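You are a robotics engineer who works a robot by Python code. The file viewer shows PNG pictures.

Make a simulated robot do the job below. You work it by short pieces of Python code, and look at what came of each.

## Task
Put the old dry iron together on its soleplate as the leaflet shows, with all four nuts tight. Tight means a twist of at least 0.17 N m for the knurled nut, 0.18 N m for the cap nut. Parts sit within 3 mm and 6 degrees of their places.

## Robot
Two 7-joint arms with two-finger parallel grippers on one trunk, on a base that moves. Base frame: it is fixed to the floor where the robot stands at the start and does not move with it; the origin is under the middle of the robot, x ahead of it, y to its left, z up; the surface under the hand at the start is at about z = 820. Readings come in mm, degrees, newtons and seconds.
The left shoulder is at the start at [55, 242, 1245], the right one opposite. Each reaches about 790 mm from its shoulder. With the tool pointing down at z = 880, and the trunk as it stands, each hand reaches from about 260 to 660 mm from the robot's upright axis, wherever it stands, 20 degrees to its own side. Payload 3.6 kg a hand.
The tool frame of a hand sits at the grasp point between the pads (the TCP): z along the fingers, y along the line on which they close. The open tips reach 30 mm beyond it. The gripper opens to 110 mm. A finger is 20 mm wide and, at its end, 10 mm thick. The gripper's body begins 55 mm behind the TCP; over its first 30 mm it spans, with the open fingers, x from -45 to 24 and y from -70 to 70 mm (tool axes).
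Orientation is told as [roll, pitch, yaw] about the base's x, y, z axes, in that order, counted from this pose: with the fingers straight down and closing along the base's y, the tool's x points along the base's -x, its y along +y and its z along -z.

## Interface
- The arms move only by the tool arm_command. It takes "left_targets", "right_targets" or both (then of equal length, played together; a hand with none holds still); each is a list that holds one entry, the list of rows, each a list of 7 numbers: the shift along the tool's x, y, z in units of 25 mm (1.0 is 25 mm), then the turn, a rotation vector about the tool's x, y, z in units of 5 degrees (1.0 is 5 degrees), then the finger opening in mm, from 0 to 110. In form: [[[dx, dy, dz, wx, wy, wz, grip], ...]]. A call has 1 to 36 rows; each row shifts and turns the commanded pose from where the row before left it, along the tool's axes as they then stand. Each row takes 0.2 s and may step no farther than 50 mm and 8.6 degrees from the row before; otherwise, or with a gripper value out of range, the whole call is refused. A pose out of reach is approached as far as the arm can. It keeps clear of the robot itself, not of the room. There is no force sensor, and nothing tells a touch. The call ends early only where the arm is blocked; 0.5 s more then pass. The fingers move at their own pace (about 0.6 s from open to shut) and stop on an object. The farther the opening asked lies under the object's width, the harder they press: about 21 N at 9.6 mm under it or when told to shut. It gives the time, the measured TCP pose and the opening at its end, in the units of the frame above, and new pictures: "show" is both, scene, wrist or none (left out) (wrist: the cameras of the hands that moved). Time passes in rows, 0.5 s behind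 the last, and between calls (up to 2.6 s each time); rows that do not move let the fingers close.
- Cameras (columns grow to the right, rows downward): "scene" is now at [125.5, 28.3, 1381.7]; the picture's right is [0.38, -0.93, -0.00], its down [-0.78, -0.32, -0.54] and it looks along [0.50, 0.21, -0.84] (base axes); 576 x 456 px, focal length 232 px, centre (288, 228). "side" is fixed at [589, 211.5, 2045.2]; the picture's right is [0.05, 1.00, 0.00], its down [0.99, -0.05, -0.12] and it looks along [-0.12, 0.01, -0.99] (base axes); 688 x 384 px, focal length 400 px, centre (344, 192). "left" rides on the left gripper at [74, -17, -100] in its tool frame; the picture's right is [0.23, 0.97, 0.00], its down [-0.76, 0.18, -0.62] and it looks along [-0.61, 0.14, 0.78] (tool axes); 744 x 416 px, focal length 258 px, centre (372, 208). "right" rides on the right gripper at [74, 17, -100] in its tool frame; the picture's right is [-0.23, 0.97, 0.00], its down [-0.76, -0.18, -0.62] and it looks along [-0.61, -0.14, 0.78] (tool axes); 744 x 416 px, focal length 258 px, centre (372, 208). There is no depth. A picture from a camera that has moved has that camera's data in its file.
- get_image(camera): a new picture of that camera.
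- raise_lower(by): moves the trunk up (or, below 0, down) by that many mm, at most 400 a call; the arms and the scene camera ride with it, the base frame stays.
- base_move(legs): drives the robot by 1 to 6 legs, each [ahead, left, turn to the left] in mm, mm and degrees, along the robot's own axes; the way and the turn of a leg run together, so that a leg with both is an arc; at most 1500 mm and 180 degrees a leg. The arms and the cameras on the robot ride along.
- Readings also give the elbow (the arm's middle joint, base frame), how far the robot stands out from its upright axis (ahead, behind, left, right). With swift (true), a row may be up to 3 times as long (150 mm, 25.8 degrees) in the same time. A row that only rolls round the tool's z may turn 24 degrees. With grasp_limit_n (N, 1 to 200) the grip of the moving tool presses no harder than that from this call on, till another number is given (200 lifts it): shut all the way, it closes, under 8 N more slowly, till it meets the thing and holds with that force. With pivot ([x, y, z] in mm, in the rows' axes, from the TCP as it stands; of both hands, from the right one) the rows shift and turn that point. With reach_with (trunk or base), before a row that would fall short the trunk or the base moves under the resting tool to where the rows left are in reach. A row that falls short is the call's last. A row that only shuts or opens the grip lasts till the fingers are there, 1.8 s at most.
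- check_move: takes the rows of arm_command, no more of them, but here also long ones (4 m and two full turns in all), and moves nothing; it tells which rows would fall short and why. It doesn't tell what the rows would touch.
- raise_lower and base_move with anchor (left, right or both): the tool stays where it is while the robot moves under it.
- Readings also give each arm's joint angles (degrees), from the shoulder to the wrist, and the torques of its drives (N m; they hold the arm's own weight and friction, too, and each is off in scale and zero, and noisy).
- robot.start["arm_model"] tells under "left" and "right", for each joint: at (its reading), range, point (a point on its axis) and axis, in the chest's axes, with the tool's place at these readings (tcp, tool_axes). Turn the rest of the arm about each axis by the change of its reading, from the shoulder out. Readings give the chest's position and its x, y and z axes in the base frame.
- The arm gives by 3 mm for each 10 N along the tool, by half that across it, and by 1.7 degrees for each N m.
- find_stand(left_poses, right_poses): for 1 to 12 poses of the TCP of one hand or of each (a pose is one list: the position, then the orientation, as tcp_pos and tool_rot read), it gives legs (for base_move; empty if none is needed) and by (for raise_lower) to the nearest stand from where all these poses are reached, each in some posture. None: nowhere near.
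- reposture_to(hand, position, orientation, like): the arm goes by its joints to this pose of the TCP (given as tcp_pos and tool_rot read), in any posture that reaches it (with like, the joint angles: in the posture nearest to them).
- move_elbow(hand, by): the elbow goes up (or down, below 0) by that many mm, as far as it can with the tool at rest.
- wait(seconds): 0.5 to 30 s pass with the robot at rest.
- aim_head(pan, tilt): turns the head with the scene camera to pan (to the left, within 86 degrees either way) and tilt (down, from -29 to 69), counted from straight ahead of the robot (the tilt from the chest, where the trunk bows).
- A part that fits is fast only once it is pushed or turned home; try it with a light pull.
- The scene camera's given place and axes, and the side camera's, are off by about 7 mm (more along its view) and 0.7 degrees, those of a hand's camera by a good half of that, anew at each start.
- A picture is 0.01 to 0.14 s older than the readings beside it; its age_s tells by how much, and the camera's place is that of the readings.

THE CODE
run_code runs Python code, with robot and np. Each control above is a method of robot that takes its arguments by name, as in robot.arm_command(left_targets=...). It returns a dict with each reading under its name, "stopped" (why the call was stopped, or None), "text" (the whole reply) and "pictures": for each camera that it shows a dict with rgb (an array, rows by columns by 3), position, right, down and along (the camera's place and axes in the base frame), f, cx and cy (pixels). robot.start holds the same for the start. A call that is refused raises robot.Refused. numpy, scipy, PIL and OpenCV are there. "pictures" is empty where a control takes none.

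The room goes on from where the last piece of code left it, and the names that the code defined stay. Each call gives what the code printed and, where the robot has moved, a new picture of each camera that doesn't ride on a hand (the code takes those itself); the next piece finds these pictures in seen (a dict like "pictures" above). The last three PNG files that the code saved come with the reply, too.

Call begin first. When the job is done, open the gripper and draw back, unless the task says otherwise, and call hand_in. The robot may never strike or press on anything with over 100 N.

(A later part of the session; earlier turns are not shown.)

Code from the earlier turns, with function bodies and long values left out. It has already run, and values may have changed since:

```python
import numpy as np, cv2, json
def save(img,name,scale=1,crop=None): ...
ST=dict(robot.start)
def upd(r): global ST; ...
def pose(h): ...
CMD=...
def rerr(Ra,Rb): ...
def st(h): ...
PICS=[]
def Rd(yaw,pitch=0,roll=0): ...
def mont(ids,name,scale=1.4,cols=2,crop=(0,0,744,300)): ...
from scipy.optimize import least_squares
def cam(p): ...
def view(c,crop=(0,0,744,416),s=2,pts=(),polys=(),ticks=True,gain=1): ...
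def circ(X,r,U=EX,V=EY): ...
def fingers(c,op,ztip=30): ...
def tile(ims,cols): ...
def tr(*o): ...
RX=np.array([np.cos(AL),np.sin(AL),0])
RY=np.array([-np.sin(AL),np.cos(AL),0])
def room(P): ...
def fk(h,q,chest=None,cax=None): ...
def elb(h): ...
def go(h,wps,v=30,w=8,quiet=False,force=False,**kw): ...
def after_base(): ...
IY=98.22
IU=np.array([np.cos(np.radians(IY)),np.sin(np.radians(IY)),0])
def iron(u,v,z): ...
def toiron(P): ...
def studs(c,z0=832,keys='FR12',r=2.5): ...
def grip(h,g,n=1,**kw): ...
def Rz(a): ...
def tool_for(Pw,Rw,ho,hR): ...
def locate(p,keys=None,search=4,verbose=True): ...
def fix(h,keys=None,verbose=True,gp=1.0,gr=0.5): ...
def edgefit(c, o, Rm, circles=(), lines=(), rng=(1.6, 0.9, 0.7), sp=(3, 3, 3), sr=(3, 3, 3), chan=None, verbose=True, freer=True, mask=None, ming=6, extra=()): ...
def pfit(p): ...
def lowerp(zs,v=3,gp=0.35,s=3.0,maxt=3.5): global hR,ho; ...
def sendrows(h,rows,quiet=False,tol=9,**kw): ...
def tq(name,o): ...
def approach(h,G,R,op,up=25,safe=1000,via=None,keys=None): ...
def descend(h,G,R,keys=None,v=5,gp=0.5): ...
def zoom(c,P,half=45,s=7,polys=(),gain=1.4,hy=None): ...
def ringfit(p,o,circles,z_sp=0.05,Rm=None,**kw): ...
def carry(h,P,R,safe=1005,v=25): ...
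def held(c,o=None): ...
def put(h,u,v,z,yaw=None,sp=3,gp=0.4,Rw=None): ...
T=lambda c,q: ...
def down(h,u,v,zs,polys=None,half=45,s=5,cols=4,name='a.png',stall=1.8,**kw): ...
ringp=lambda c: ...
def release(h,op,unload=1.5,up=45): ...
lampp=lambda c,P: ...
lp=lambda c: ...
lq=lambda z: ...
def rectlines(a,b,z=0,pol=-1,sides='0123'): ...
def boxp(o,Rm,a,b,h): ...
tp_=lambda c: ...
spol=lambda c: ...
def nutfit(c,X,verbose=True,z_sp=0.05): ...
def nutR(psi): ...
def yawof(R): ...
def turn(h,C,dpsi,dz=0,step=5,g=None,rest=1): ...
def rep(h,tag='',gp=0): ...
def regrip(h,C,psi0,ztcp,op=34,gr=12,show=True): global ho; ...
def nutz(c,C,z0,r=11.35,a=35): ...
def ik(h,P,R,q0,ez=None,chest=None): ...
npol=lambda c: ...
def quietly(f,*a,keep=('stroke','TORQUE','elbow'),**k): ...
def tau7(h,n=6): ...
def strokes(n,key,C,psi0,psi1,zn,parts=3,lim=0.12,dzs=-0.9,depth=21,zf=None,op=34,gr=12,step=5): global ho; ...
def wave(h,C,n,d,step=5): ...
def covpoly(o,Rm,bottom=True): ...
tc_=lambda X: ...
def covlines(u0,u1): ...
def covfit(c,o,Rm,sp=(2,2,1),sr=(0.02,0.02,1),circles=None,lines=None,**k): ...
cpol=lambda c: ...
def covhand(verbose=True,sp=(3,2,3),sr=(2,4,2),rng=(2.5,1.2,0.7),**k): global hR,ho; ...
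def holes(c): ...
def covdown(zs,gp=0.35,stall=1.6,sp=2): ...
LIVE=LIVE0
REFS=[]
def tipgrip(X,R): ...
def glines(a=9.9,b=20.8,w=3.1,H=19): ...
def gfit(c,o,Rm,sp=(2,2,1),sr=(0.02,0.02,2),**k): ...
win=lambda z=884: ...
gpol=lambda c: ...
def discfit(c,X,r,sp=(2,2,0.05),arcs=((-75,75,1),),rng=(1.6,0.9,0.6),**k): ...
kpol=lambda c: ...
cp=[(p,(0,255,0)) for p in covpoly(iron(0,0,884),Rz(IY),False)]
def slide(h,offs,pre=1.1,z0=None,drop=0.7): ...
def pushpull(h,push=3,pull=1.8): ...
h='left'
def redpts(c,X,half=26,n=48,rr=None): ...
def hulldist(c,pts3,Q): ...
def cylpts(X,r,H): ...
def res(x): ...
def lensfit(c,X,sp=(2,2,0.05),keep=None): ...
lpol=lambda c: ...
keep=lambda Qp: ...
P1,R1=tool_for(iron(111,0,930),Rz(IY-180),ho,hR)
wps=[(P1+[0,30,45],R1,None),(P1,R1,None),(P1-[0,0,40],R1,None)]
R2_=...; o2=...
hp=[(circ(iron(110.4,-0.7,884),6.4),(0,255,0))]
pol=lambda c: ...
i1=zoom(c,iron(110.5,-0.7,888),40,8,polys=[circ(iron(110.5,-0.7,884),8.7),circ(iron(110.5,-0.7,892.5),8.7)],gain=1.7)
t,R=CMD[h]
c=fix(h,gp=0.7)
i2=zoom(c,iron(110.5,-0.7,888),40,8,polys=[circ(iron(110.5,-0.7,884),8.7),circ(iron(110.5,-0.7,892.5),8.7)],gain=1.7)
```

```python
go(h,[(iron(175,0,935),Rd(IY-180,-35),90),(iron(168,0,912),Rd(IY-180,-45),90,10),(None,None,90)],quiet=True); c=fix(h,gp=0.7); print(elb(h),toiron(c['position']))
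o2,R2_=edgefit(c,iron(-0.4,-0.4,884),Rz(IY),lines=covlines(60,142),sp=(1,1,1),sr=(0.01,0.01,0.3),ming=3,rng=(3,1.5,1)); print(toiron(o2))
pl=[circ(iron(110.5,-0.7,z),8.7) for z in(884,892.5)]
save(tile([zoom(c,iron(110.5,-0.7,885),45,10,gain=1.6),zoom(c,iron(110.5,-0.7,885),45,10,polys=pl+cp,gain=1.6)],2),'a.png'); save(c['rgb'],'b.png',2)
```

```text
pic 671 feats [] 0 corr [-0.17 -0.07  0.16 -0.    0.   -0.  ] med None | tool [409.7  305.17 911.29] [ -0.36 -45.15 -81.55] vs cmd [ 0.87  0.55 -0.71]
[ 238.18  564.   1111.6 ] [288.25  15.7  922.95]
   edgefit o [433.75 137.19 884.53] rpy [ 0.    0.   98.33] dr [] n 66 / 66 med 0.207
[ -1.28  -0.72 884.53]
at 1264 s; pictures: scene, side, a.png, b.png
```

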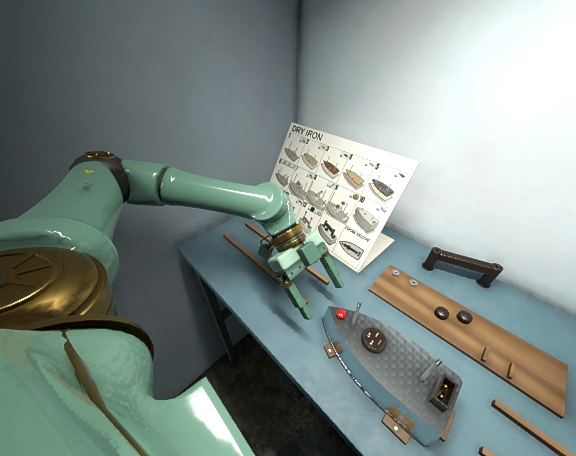

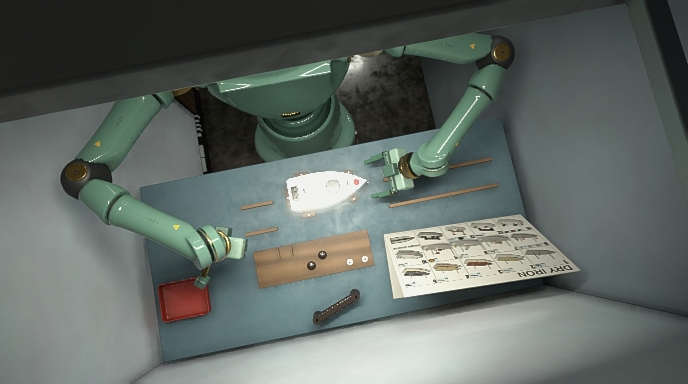

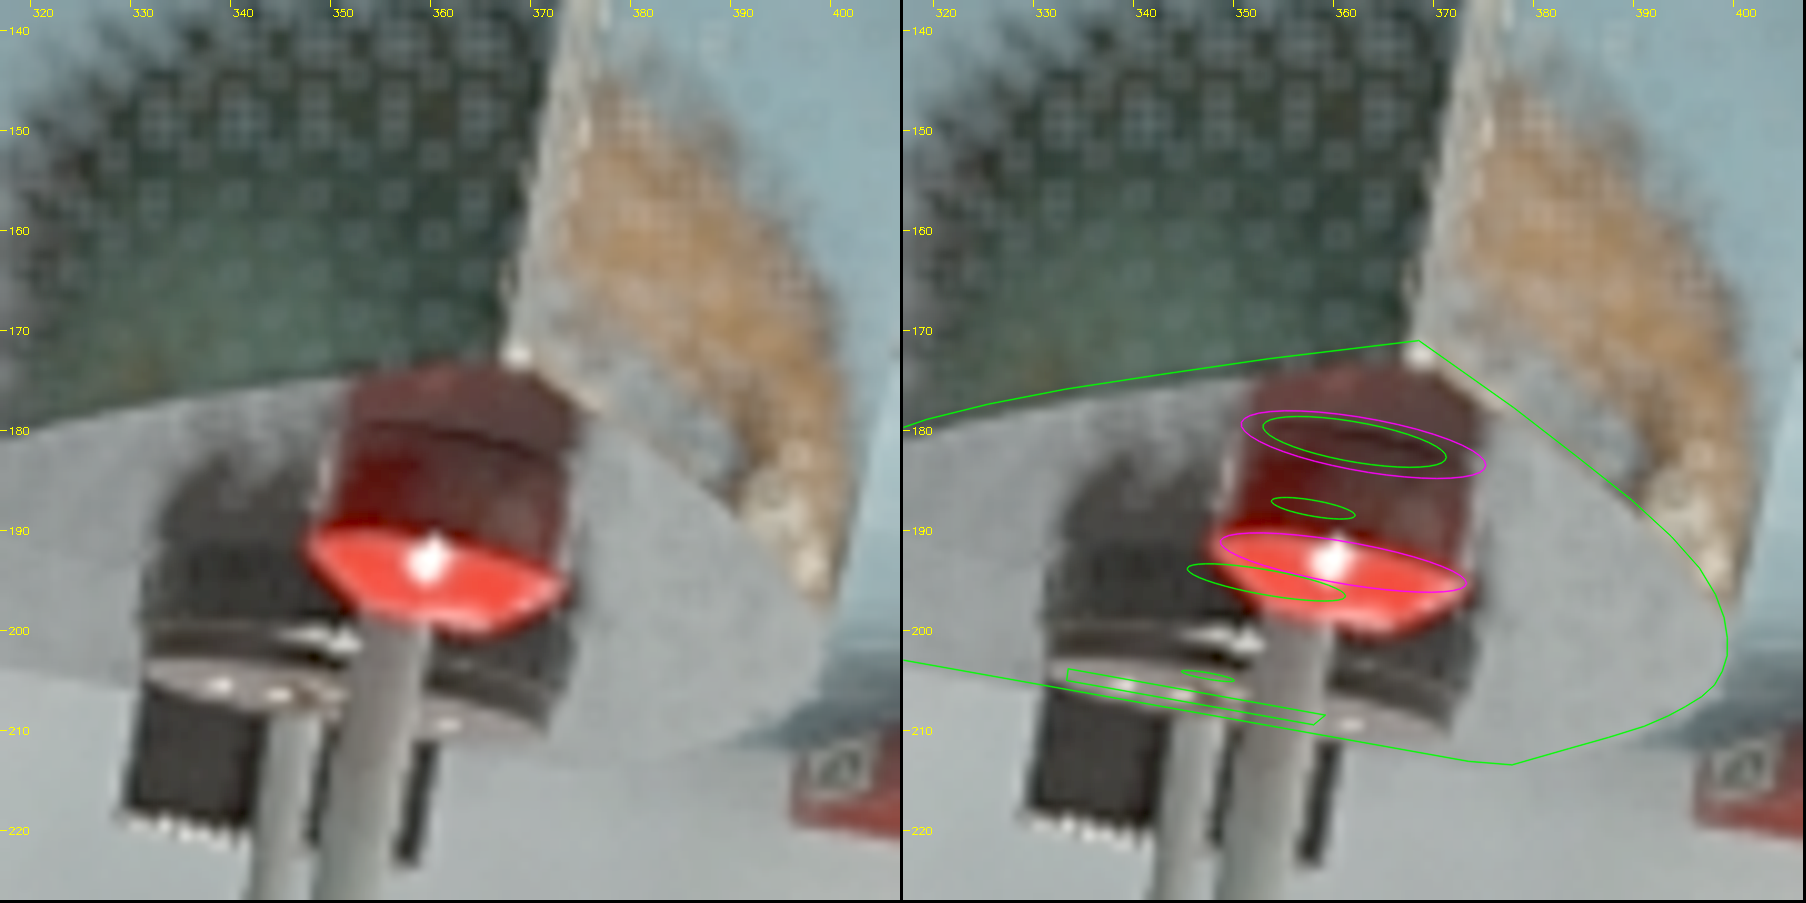

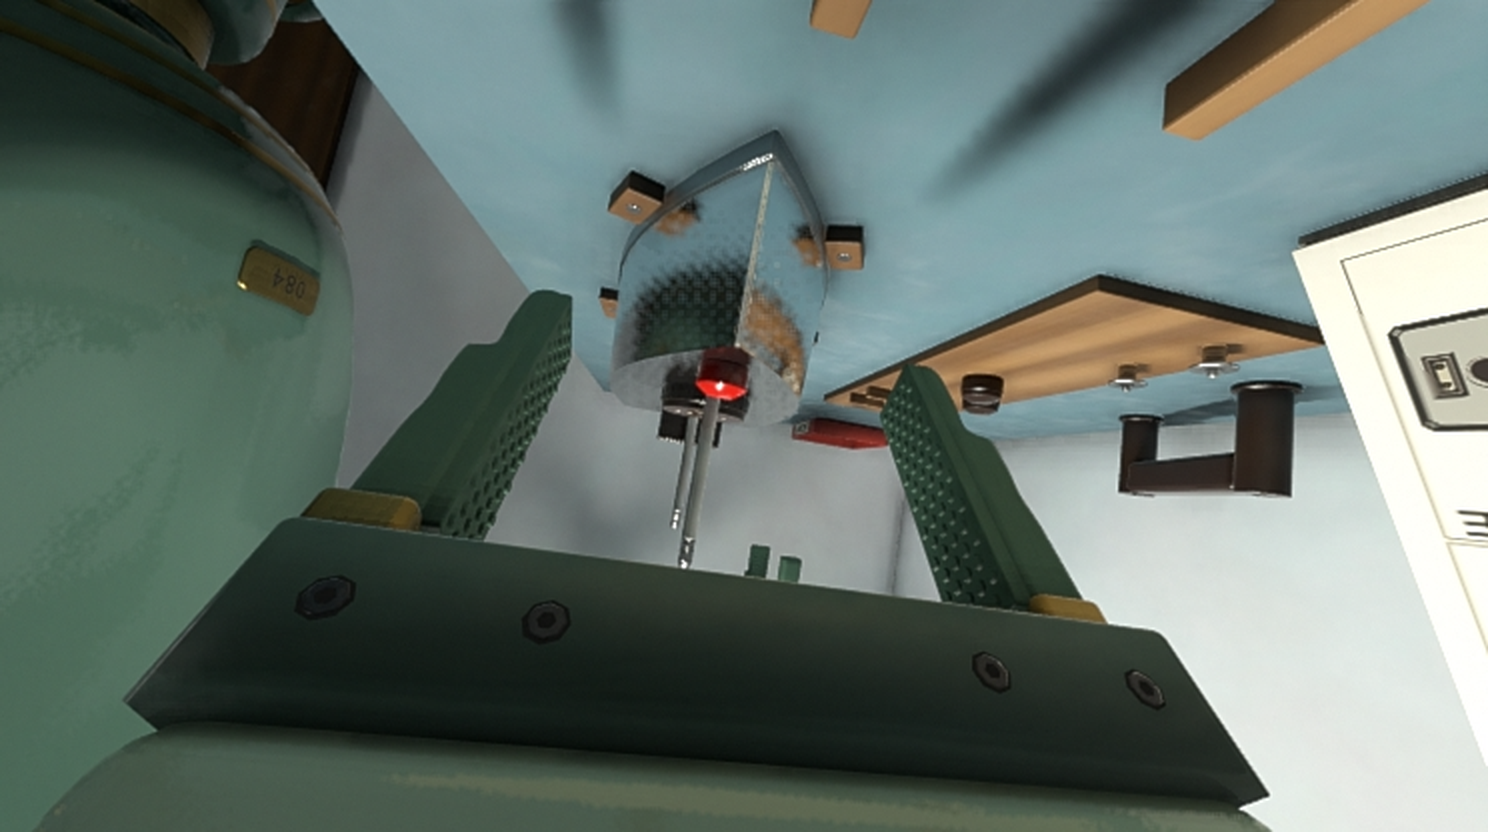

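```python
go('left',[(iron(200,0,960),Rd(IY-180,-25),90),(np.array([470,370,1045.]),Rd(-100),110),(None,None,110)],quiet=True); print(elb('left'))
e=elb('left')
r=upd(robot.base_move(legs=[[30,85,0]])); after_base()
r=upd(robot.aim_head(pan=0,tilt=48))
h='right'
HP=[]
for P,yw in(((700,90,1010),150),((770,150,980),120)):
    go(h,[(np.array(P,float),Rd(yw),50),(None,None,50)],quiet=True); c=fix(h,gp=0.7); HP.append(c['id']); print(elb(h))
mont(HP+[268,545],'b.png',1.3,2)
```

```text
[ 321.06  511.64 1202.  ]
left t1267.3 pos [ 487.4  461.4 1047.3] rot [   0.2   -0.2 -100.1] open 109.8 | err [0. 0. 0.] [0. 0. 0.] | q [ 120   56  -96  109  143 -118  -15] 
[ 354.5   599.97 1198.3 ]
right t1267.3 pos [ 601.9    5.9 1018.4] rot [ -0.1  -0.2 169.9] open 50.1 | err [0. 0. 0.] [0. 0. 0.] | q [ 119   40 -102   97 -111  107   40] 
[ 407.57 -303.54 1208.7 ]
[57.0, 126.9, 7.9] [615.0, 318.0, 552.0, 488.0] [125.5, 138.3, 1140.7] None
  pic 672 feats ['S1'] 0 corr [ 0.33 -0.28 -0.37 -0.   -0.01  0.01] med 0.02 | tool [ 700.02   89.99 1011.21] [ -0.05  -0.02 150.06] vs cmd [ 0.02 -0.01  1.21]
[ 466.35 -173.99 1197.  ]
Traceback (most recent call last):
  File "code167", line 9, in <module>
    go(h,[(np.array(P,float),Rd(yw),50),(None,None,50)],quiet=True); c=fix(h,gp=0.7); HP.append(c['id']); print(elb(h))
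    ~~^^^^^^^^^^^^^^^^^^^^^^^^^^^^^^^^^^^^^^^^^^^^^^^^^^^^^^^^^^^^^
  File "code18", line 21, in go
    r=sendrows(h,rows,quiet,**kw)
  File "code62", line 8, in sendrows
    if 'every row is in reach' not in tx: raise Stop('not sent: '+tx)
                                          ^^^^^^^^^^^^^^^^^^^^^^^^^^^
Stop: not sent: right hand would fall short: row 3, 4 (row 3: the arm is stretched; short by 22.0 mm and 7.0 degrees; no clear posture reaches the last pose from here; it does with the base 100.0 mm ahead and 0.0 to the left; it does with the tool turned by [15.0, -26.0, 0.0] degrees about the base axes; with reach_with the robot looks for a place from which the rows are in reach)
at 1271 s; pictures: scene, side
```

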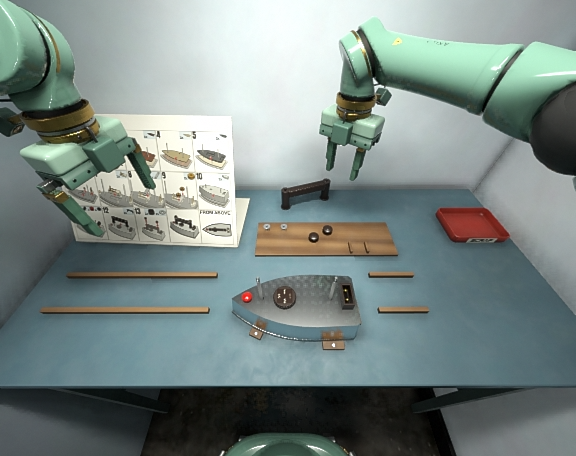

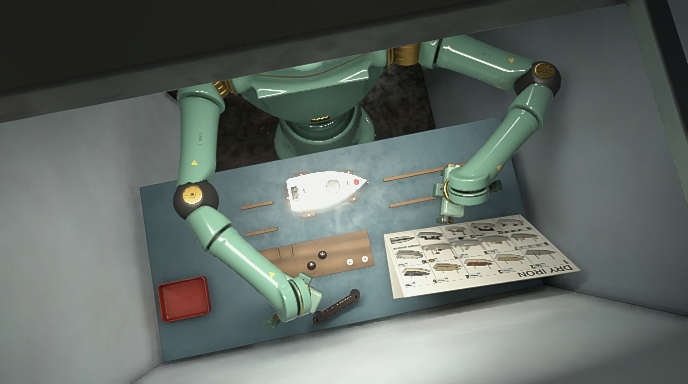

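```python
hA=tr((268,118.3,248.5),(236,64.5,213),(561,106.2,191.2),(656,671.3,272.3))
hB=tr((231,187,264.2),(656,601,315.7),(379,76,347.5))
print(np.linalg.norm(hA-hB)); Hc=(hA+hB)/2; d=hA-hB; hy=np.degrees(np.arctan2(d[1],d[0])); print(Hc,room(Hc),hy)
HRm=Rz(hy)
def hpoly(o,Rm,H=62,rl=12,rf=15):
    out=[]
    for s in(1,-1):
        A=o+Rm@np.array([s*63,0,0]); out+=[circ(A,rl,Rm[:,0],Rm[:,1]),circ(A,3.5,Rm[:,0],Rm[:,1]),(circ(A-H*Rm[:,2],rf,Rm[:,0],Rm[:,1]),(0,255,0))]
    return out
Hh=Hc[2]-821
ims=[view(cam(268),(0,100,220,280),4,polys=hpoly(Hc,HRm,Hh),gain=1.8),view(cam(656),(550,190,720,330),5,polys=hpoly(Hc,HRm,Hh),gain=1.8),view(cam(671),(540,170,680,270),6,polys=hpoly(Hc,HRm,Hh),gain=1.8),view(cam(672),(0,100,400,330),2.2,polys=hpoly(Hc,HRm,Hh),gain=1.8)]
save(tile(ims,2),'a.png')
ch=np.array(ST['chest position'])
for dx,dy in((0,0),(55,0),(55,60),(70,30)):
    for z in(Hc[2]+15,Hc[2]+90):
        q,e,el=ik(h,np.array([Hc[0],Hc[1],z]),Rd(hy),[105,10,-105,50,-100,95,60],1170,chest=ch+dx*RX+dy*RY); print(dx,dy,q.round(),round(e,1),el.round())
```

```text
[744.54 226.37 884.13] res 1.0
[802.44 114.76 883.28] res 0.9
125.73887806062828
[773.49 170.56 883.71] [789.91  58.5  883.71] 117.41731901701829
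0 0 [ 105.  -16. -179.   17.  -24.   83.   63.] 30.0 [ 462.  -37. 1130.]
0 0 [ 110.  -16. -177.   13.  -29.   94.   59.] 28.6 [ 461.  -37. 1156.]
55 0 [ 110.  -18. -177.   27.  -24.   83.   65.] 4.1 [ 514.  -29. 1155.]
55 0 [ 113.  -18. -176.   18.  -31.  100.   58.] 0.7 [ 513.  -30. 1169.]
55 60 [ 112.   -5. -154.   36.  -50.   81.   68.] 0.0 [ 525.  -26. 1170.]
55 60 [ 108.    5. -105.   37. -107.  106.   68.] 0.0 [ 528.  -64. 1170.]
70 30 [ 111.   -2. -136.   42.  -70.   83.   78.] 0.0 [ 541.  -65. 1170.]
70 30 [ 108.    4. -102.   43. -110.  106.   74.] 0.0 [ 543.  -92. 1170.]
at 1271 s; pictures: a.png
```

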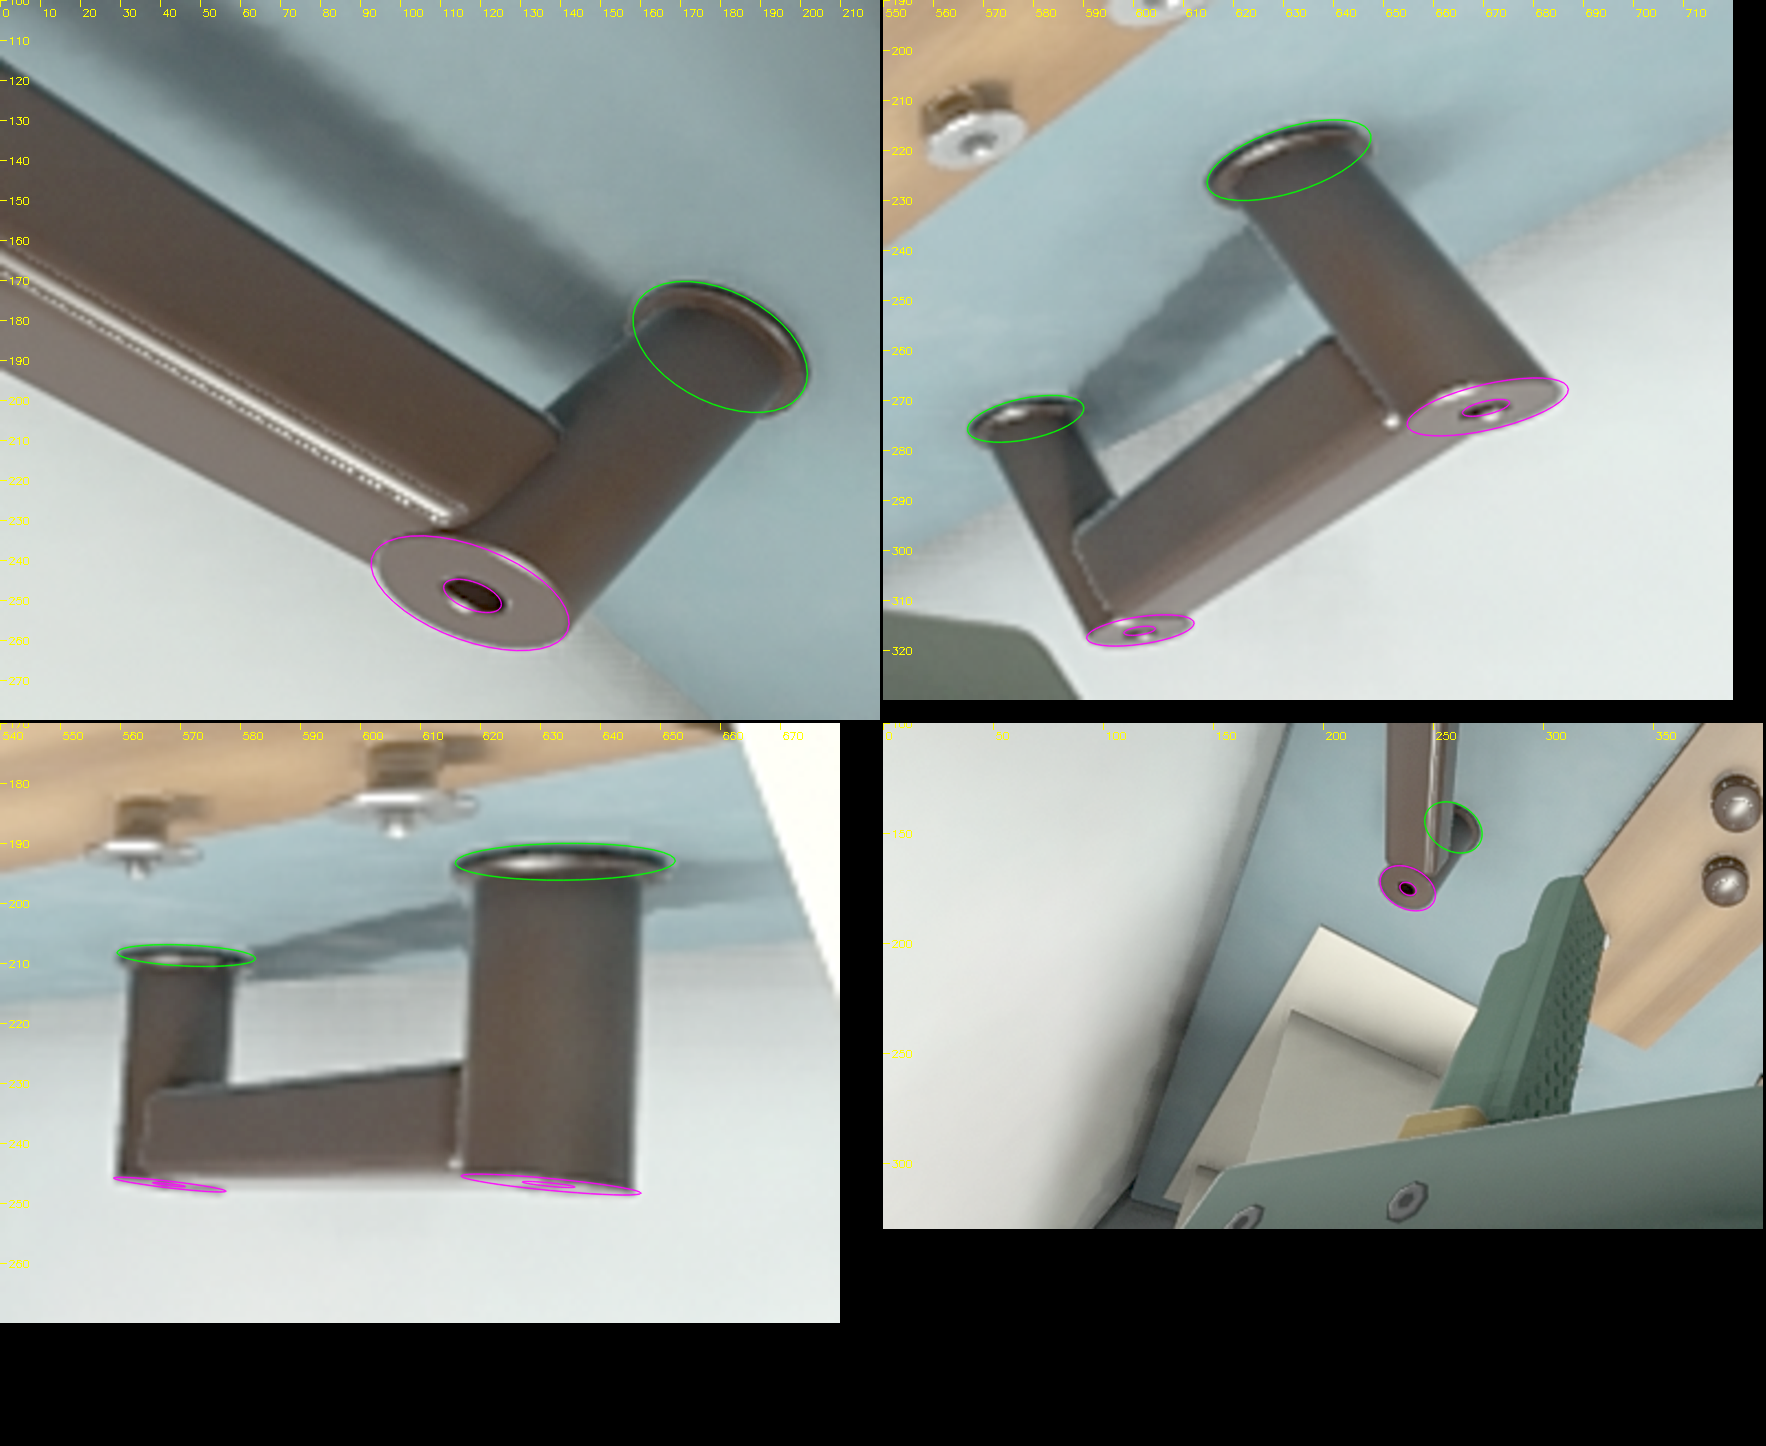

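```python
def ik2(h,P,R,q0,ez,leg):
    b=np.array([*ST['robot x, y, heading'][:2],0]); hd=ST['robot x, y, heading'][2]; M=Rz(leg[2])
    chest=b+Rz(hd)@np.array([leg[0],leg[1],0])+M@(np.array(ST['chest position'])-b); cax=(M@np.array(ST['chest axes']).T).T
    def res(q):
        t,Rt,pts,_=fk(h,q,chest,cax); return np.r_[t-P,rerr(Rt,R)*4,(pts[3][2]-ez)*0.3,(q-q0)*0.001]
    s=least_squares(res,np.array(q0,float)); return s.x.round(),round(np.abs(s.fun[:6]).max(),1),room(fk(h,s.x,chest,cax)[2][3]).round()
pl,Rl=pose('left')
for leg in((30,0,15),(40,-10,15),(50,0,10),(40,-20,20)):
    print(leg,ik2('right',Hc+[0,0,12],Rd(hy),[105,10,-105,50,-100,95,60],1150,leg),ik2('left',pl,Rl,ST['left_joint angles'],1200,leg)[1:])
    print('      at iron',ik2('right',iron(21,0,960),Rd(IY),[105,20,-95,120,-110,95,150],1160,leg))
```

```text
(30, 0, 15) (array([ 105.,   22., -113.,   53., -100.,   90.,   86.]), np.float64(0.0), array([ 563., -109., 1150.])) (np.float64(0.0), array([ 345.,  591., 1200.]))
      at iron (array([ 106.,   35.,  -92.,  137., -120.,  106.,  173.]), np.float64(0.0), array([ 553., -173., 1160.]))
(40, -10, 15) (array([ 105.,   23., -112.,   56., -102.,   90.,   90.]), np.float64(0.0), array([ 573., -122., 1150.])) (np.float64(0.0), array([ 344.,  591., 1200.]))
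      at iron (array([ 106.,   32.,  -92.,  137., -120.,  106.,  176.]), np.float64(0.0), array([ 566., -168., 1160.]))
(50, 0, 10) (array([ 105.,   16., -114.,   52.,  -99.,   90.,   87.]), np.float64(0.0), array([ 565., -111., 1150.])) (np.float64(0.0), array([ 364.,  609., 1200.]))
      at iron (array([ 105.,   27.,  -91.,  135., -120.,  106.,  174.]), np.float64(0.0), array([ 557., -172., 1160.]))
(40, -20, 20) (array([ 105.,   32., -110.,   65., -106.,   91.,   94.]), np.float64(0.0), array([ 589., -139., 1150.])) (np.float64(0.0), array([ 330.,  575., 1200.]))
      at iron (array([ 106.,   36.,  -92.,  140., -120.,  106.,  180.]), np.float64(0.0), array([ 585., -158., 1160.]))
at 1271 s; pictures: none, as the robot has not moved
```

```python
go(h,[(np.array([660,30,1010.]),Rd(140),44),(None,None,44)],quiet=True)
r=upd(robot.base_move(legs=[[25,-5,15]],anchor='left')); after_base()
G=Hc+[0,0,10]; R=Rd(hy)
go(h,[(G+[0,0,95],R,44),(G+[0,0,45],R,44,15),(None,None,44)],quiet=True); c=fix(h,gp=0.8,gr=0.7); st(h)
hcirc=[((s*63,0,0),3.5,1) for s in(1,-1)]+[((-63,0,0),12,0,95,265),((63,0,0),12,0,-80,80)]
o,Rm=edgefit(c,Hc,HRm,circles=hcirc,sp=(2,2,0.5),sr=(0.01,0.01,1),ming=3,rng=(2,1,0.7))
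save(view(c,(250,0,500,280),4,polys=hpoly(o,Rm,62.7)+fingers(c,44),gain=1.8),'a.png')
```

```text
left t1275.0 pos [ 486.8  463.2 1048. ] rot [  0.   -0.2 -99.8] open 109.8 | err [0. 0. 0.] [0. 0. 0.] | q [ 116   35  -92   98  142 -116  -20] 
[ 337.4   587.89 1210.4 ]
right t1275.0 pos [ 688.   192.1 1011.9] rot [ -0.1  -0.1 155.2] open 43.9 | err [0. 0. 0.] [0. 0. 0.] | q [ 115   30 -100   78 -112  108   60] 
[ 551.09 -148.92 1200.3 ]
[79.3, 129.9, 23.0] [640.0, 328.0, 459.0, 444.0] [145.3, 156.4, 1141.8] None
  pic 673 feats ['S4'] 0 corr [ 0.22 -0.86 -0.34 -0.   -0.01  0.01] med 0.02 | tool [774.58 169.49 937.87] [  0.    -0.08 117.72] vs cmd [ 1.09 -1.07 -0.84]
right t1277.3 pos [773.6 170.2 938.7] rot [  0.   -0.1 117.7] open 43.9 | err [-0.76  0.49  0.67] [0.04 0.02 0.07] | q [ 104   24 -100   52 -114  103   81] 
   edgefit o [773.66 170.28 883.82] rpy [ -0.    -0.   117.61] dr [ 0.29  0.62 -0.33 -0.42] n 88 / 88 med 0.144
at 1277 s; pictures: scene, side, a.png
```

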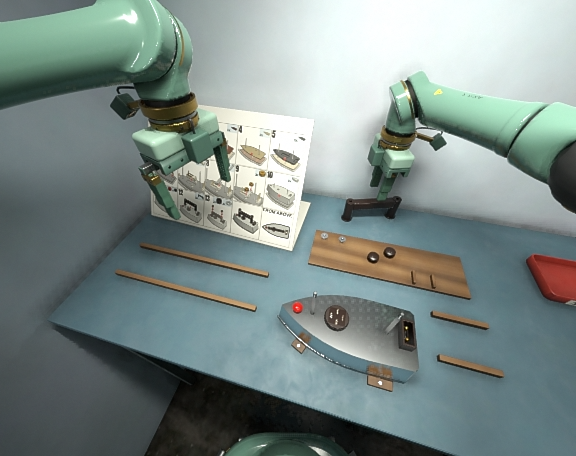

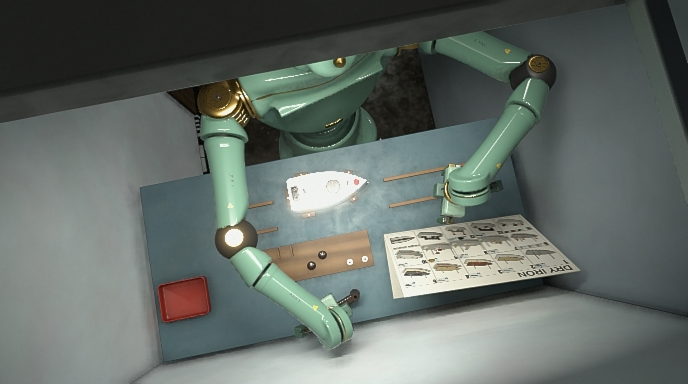

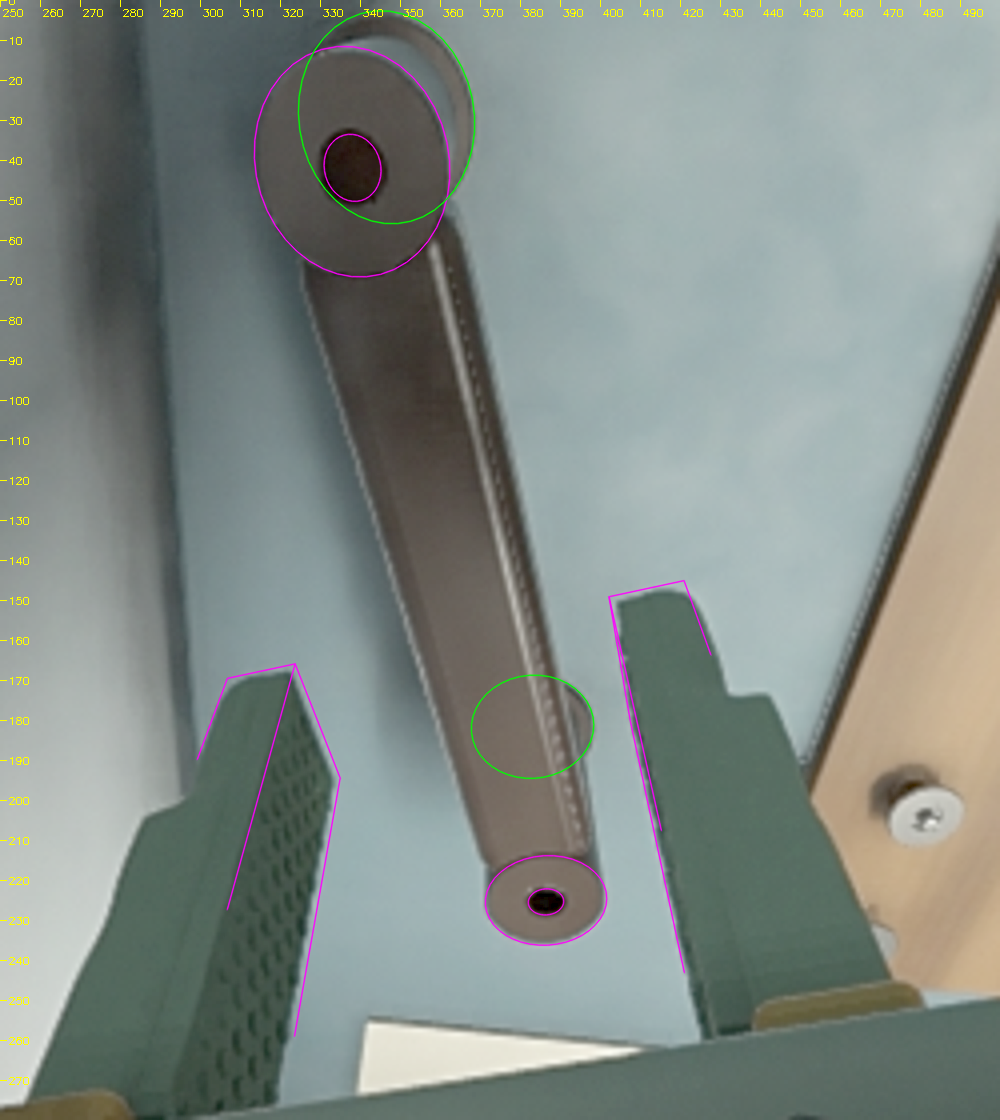

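```python
import inspect
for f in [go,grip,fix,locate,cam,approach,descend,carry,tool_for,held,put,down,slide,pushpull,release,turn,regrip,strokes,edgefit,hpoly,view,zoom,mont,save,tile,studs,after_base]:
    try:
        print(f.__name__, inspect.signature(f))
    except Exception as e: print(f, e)
st()
print(o,Hc,hy)
```

```text
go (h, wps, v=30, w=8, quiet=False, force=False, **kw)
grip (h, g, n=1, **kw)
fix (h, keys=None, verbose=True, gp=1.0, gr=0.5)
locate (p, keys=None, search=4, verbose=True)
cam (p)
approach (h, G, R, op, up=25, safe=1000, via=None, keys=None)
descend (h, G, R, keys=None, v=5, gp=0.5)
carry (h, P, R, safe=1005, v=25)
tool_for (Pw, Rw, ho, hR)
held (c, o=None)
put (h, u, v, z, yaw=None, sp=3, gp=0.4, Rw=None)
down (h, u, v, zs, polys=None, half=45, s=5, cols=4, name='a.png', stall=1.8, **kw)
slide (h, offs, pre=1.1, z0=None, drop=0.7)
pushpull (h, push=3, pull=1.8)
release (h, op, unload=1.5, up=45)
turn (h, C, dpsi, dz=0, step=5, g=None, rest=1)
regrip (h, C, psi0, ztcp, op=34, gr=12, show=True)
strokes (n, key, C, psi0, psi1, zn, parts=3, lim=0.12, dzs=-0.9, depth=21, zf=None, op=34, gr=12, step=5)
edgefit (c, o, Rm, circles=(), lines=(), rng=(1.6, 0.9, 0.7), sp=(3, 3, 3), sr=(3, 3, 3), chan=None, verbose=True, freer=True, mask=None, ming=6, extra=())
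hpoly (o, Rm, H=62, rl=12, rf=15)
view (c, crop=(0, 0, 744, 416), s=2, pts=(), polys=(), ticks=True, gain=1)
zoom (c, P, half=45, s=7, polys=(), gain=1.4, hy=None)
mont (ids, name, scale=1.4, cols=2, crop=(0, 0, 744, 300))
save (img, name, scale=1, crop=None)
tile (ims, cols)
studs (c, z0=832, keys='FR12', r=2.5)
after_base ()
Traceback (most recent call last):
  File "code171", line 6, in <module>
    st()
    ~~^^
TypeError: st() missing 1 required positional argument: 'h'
at 1277 s; pictures: none, as the robot has not moved
```

```python
st('right')
print(o,Hc,hy)
```

```text
right t1277.3 pos [773.6 170.2 938.7] rot [  0.   -0.1 117.7] open 43.9 | err [-0.76  0.49  0.67] [0.04 0.02 0.07] | q [ 104   24 -100   52 -114  103   81] 
[773.66 170.28 883.82] [773.49 170.56 883.71] 117.41731901701829
at 1277 s; pictures: none, as the robot has not moved
```

```python
h='right'
c=fix(h,gp=0.8,gr=0.3)
save(view(c,s=2,polys=hpoly(o,Rm,62.7),gain=1.3),'a.png')
print(REFS,LIVE)
```

```text
pic 674 feats ['S4'] 0 corr [ 0.22 -0.85 -0.34 -0.   -0.01  0.01] med 0.02 | tool [774.58 169.5  937.87] [  0.    -0.08 117.72] vs cmd [ 0.22 -0.2  -0.17]
[] ['S0', 'S1', 'S2', 'S3', 'S4']
at 1277 s; pictures: a.png
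```

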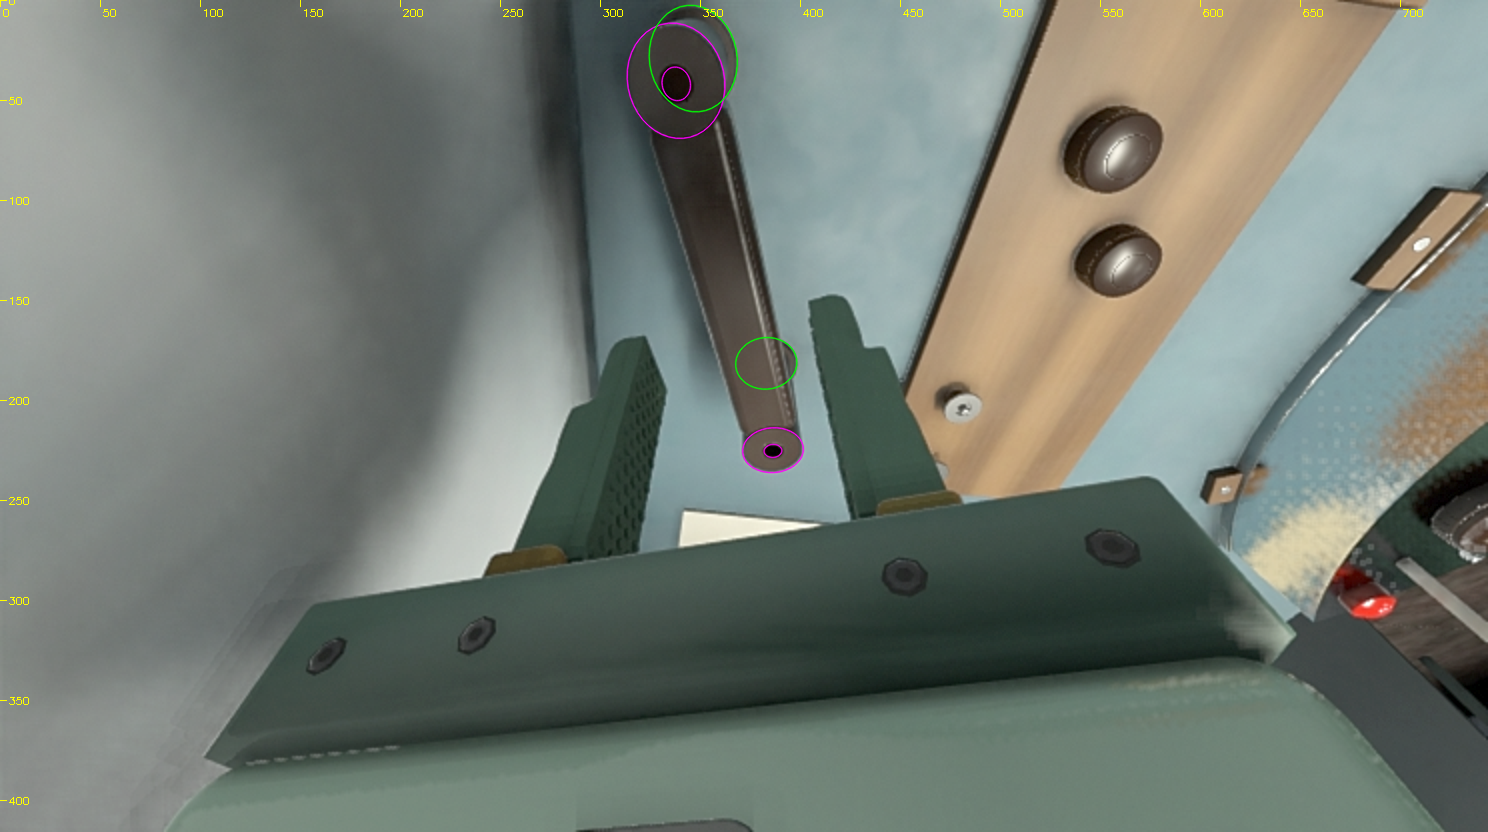

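```python
R=Rd(117.6)
G=np.array([o[0],o[1],915.]); c=descend(h,G,R)
o2,Rm2=edgefit(c,o,Rm,circles=hcirc,sp=(2,2,0.3),sr=(0.1,0.1,2))[:2]
print(o2,yawof(Rm2) if 0 else np.degrees(np.arctan2(Rm2[1,0],Rm2[0,0])))
i1=view(c,(200,0,600,300),2.4,polys=hpoly(o2,Rm2,62.7),gain=1.4)
G=np.array([o2[0],o2[1],892.]); c=descend(h,G,R)
i2=view(c,(200,0,600,300),2.4,polys=hpoly(o2,Rm2,62.7),gain=1.4)
save(tile([i1,i2],2),'a.png'); st(h)
```

```text
pic 675 feats ['S3'] 0 corr [ 0.03 -0.52 -0.45 -0.   -0.01  0.01] med 0.02 | tool [773.18 169.57 915.31] [  0.04  -0.09 117.12] vs cmd [-0.47 -0.72  0.31]
   edgefit o [773.25 170.07 883.87] rpy [ -0.    -0.01 117.5 ] dr [ 0.33  0.63 -0.28 -0.28] n 88 / 88 med 0.168
[773.25 170.07 883.87] 117.50424374979251
  pic 676 feats [] 0 corr [0. 0. 0. 0. 0. 0.] med None | tool [773.07 170.72 892.49] [  0.01  -0.06 117.16] vs cmd [-0.18  0.65  0.49]
right t1280.0 pos [772.3 170.3 893.4] rot [  0.   -0.1 117.1] open 43.9 | err [-0.86 -0.09  1.16] [ 0.07  0.04 -0.37] | q [  99   23  -99   51 -115   98   84]
at 1280 s; pictures: scene, side, a.png
```

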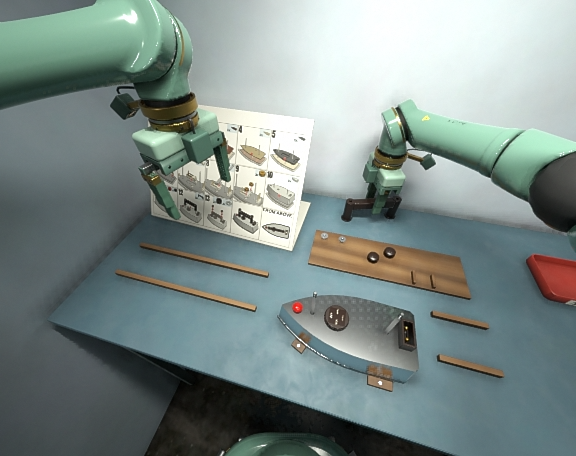

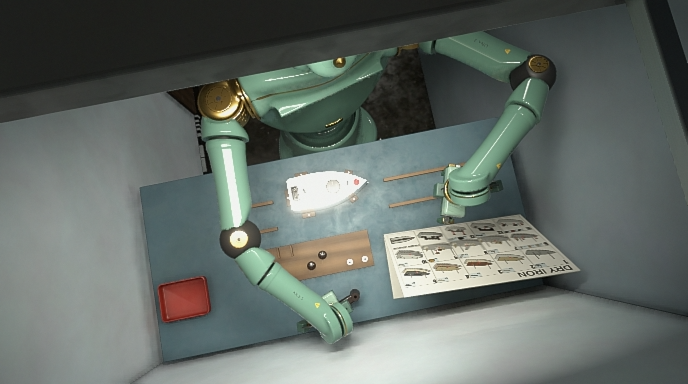

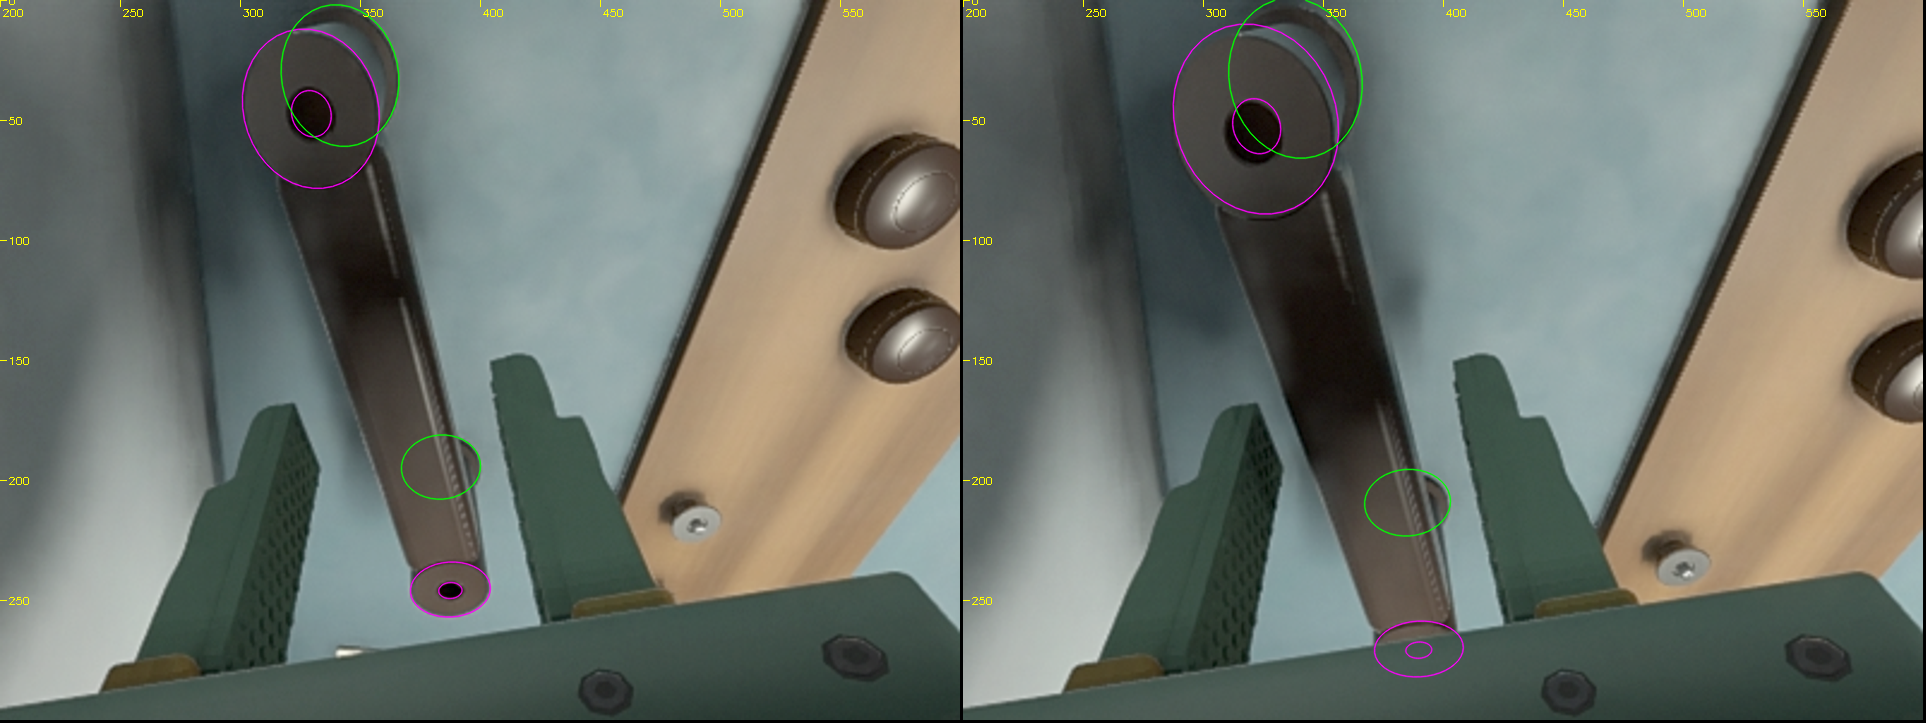

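```python
print(hcirc)
c0=c
o3,Rm3=edgefit(c,o2,Rm2,circles=hcirc,sp=(2,2,0.3),sr=(0.1,0.1,0.3))[:2]
grip(h,6,3); c1=fix(h,gp=0,gr=0)
o4,Rm4=edgefit(c1,o3,Rm3,circles=hcirc,sp=(2,2,0.3),sr=(0.5,0.5,0.5))[:2]
t,R_=CMD[h]
go(h,[(t+[0,0,8],None,None,2),(None,None,None)],quiet=True); c2=fix(h,gp=0,gr=0)
ho=c1['R'].T@(o4-c1['t']); hR=c1['R'].T@Rm4
o5,Rm5=edgefit(c2,c2['t']+c2['R']@ho,c2['R']@hR,circles=hcirc,sp=(2,2,1),sr=(1,1,0.5))[:2]
print(ho,c2['R'].T@(o5-c2['t']))
save(tile([view(c1,(200,0,600,300),2.4,polys=hpoly(o4,Rm4,62.7),gain=1.4),view(c2,(200,0,600,300),2.4,polys=hpoly(o5,Rm5,62.7),gain=1.4)],2),'a.png'); st(h)
```

```text
[((63, 0, 0), 3.5, 1), ((-63, 0, 0), 3.5, 1), ((-63, 0, 0), 12, 0, 95, 265), ((63, 0, 0), 12, 0, -80, 80)]
   edgefit o [773.2  170.86 883.89] rpy [ -0.    -0.01 117.83] dr [ 2.16  0.59 -0.3   0.  ] n 49 / 88 med 0.18
   grip 6 -> 22.7
  pic 677 feats ['S3'] 0 corr [-0.01 -0.6  -0.43 -0.   -0.01  0.01] med 0.02 | tool [772.88 170.24 892.78] [  0.06   0.38 117.59] vs cmd [-0.28 -0.15  0.54]
   edgefit o [772.17 169.43 883.8 ] rpy [  0.52   1.03 117.95] dr [ 0.11  0.54 -0.43  0.  ] n 50 / 88 med 0.294
  pic 678 feats ['S3'] 0 corr [-0.63 -0.96  0.6  -0.    0.01  0.02] med 0.02 | tool [773.31 170.64 899.18] [  0.05   0.17 117.57] vs cmd [ 0.15  0.25 -1.06]
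   edgefit o [772.37 169.82 890.02] rpy [  0.39   0.86 118.12] dr [ 0.1   0.55 -0.42  0.  ] n 49 / 88 med 0.22799999999999998
[0.33 0.99 8.98] [0.27 1.21 9.16]
right t1282.4 pos [773.3 171.6 898.3] rot [  0.    0.1 117.6] open 22.7 | err [ 0.14  1.21 -1.94] [-0.1  -0.06  0.13] | q [ 100   23  -99   51 -115   98   83]
at 1282 s; pictures: scene, side, a.png
```

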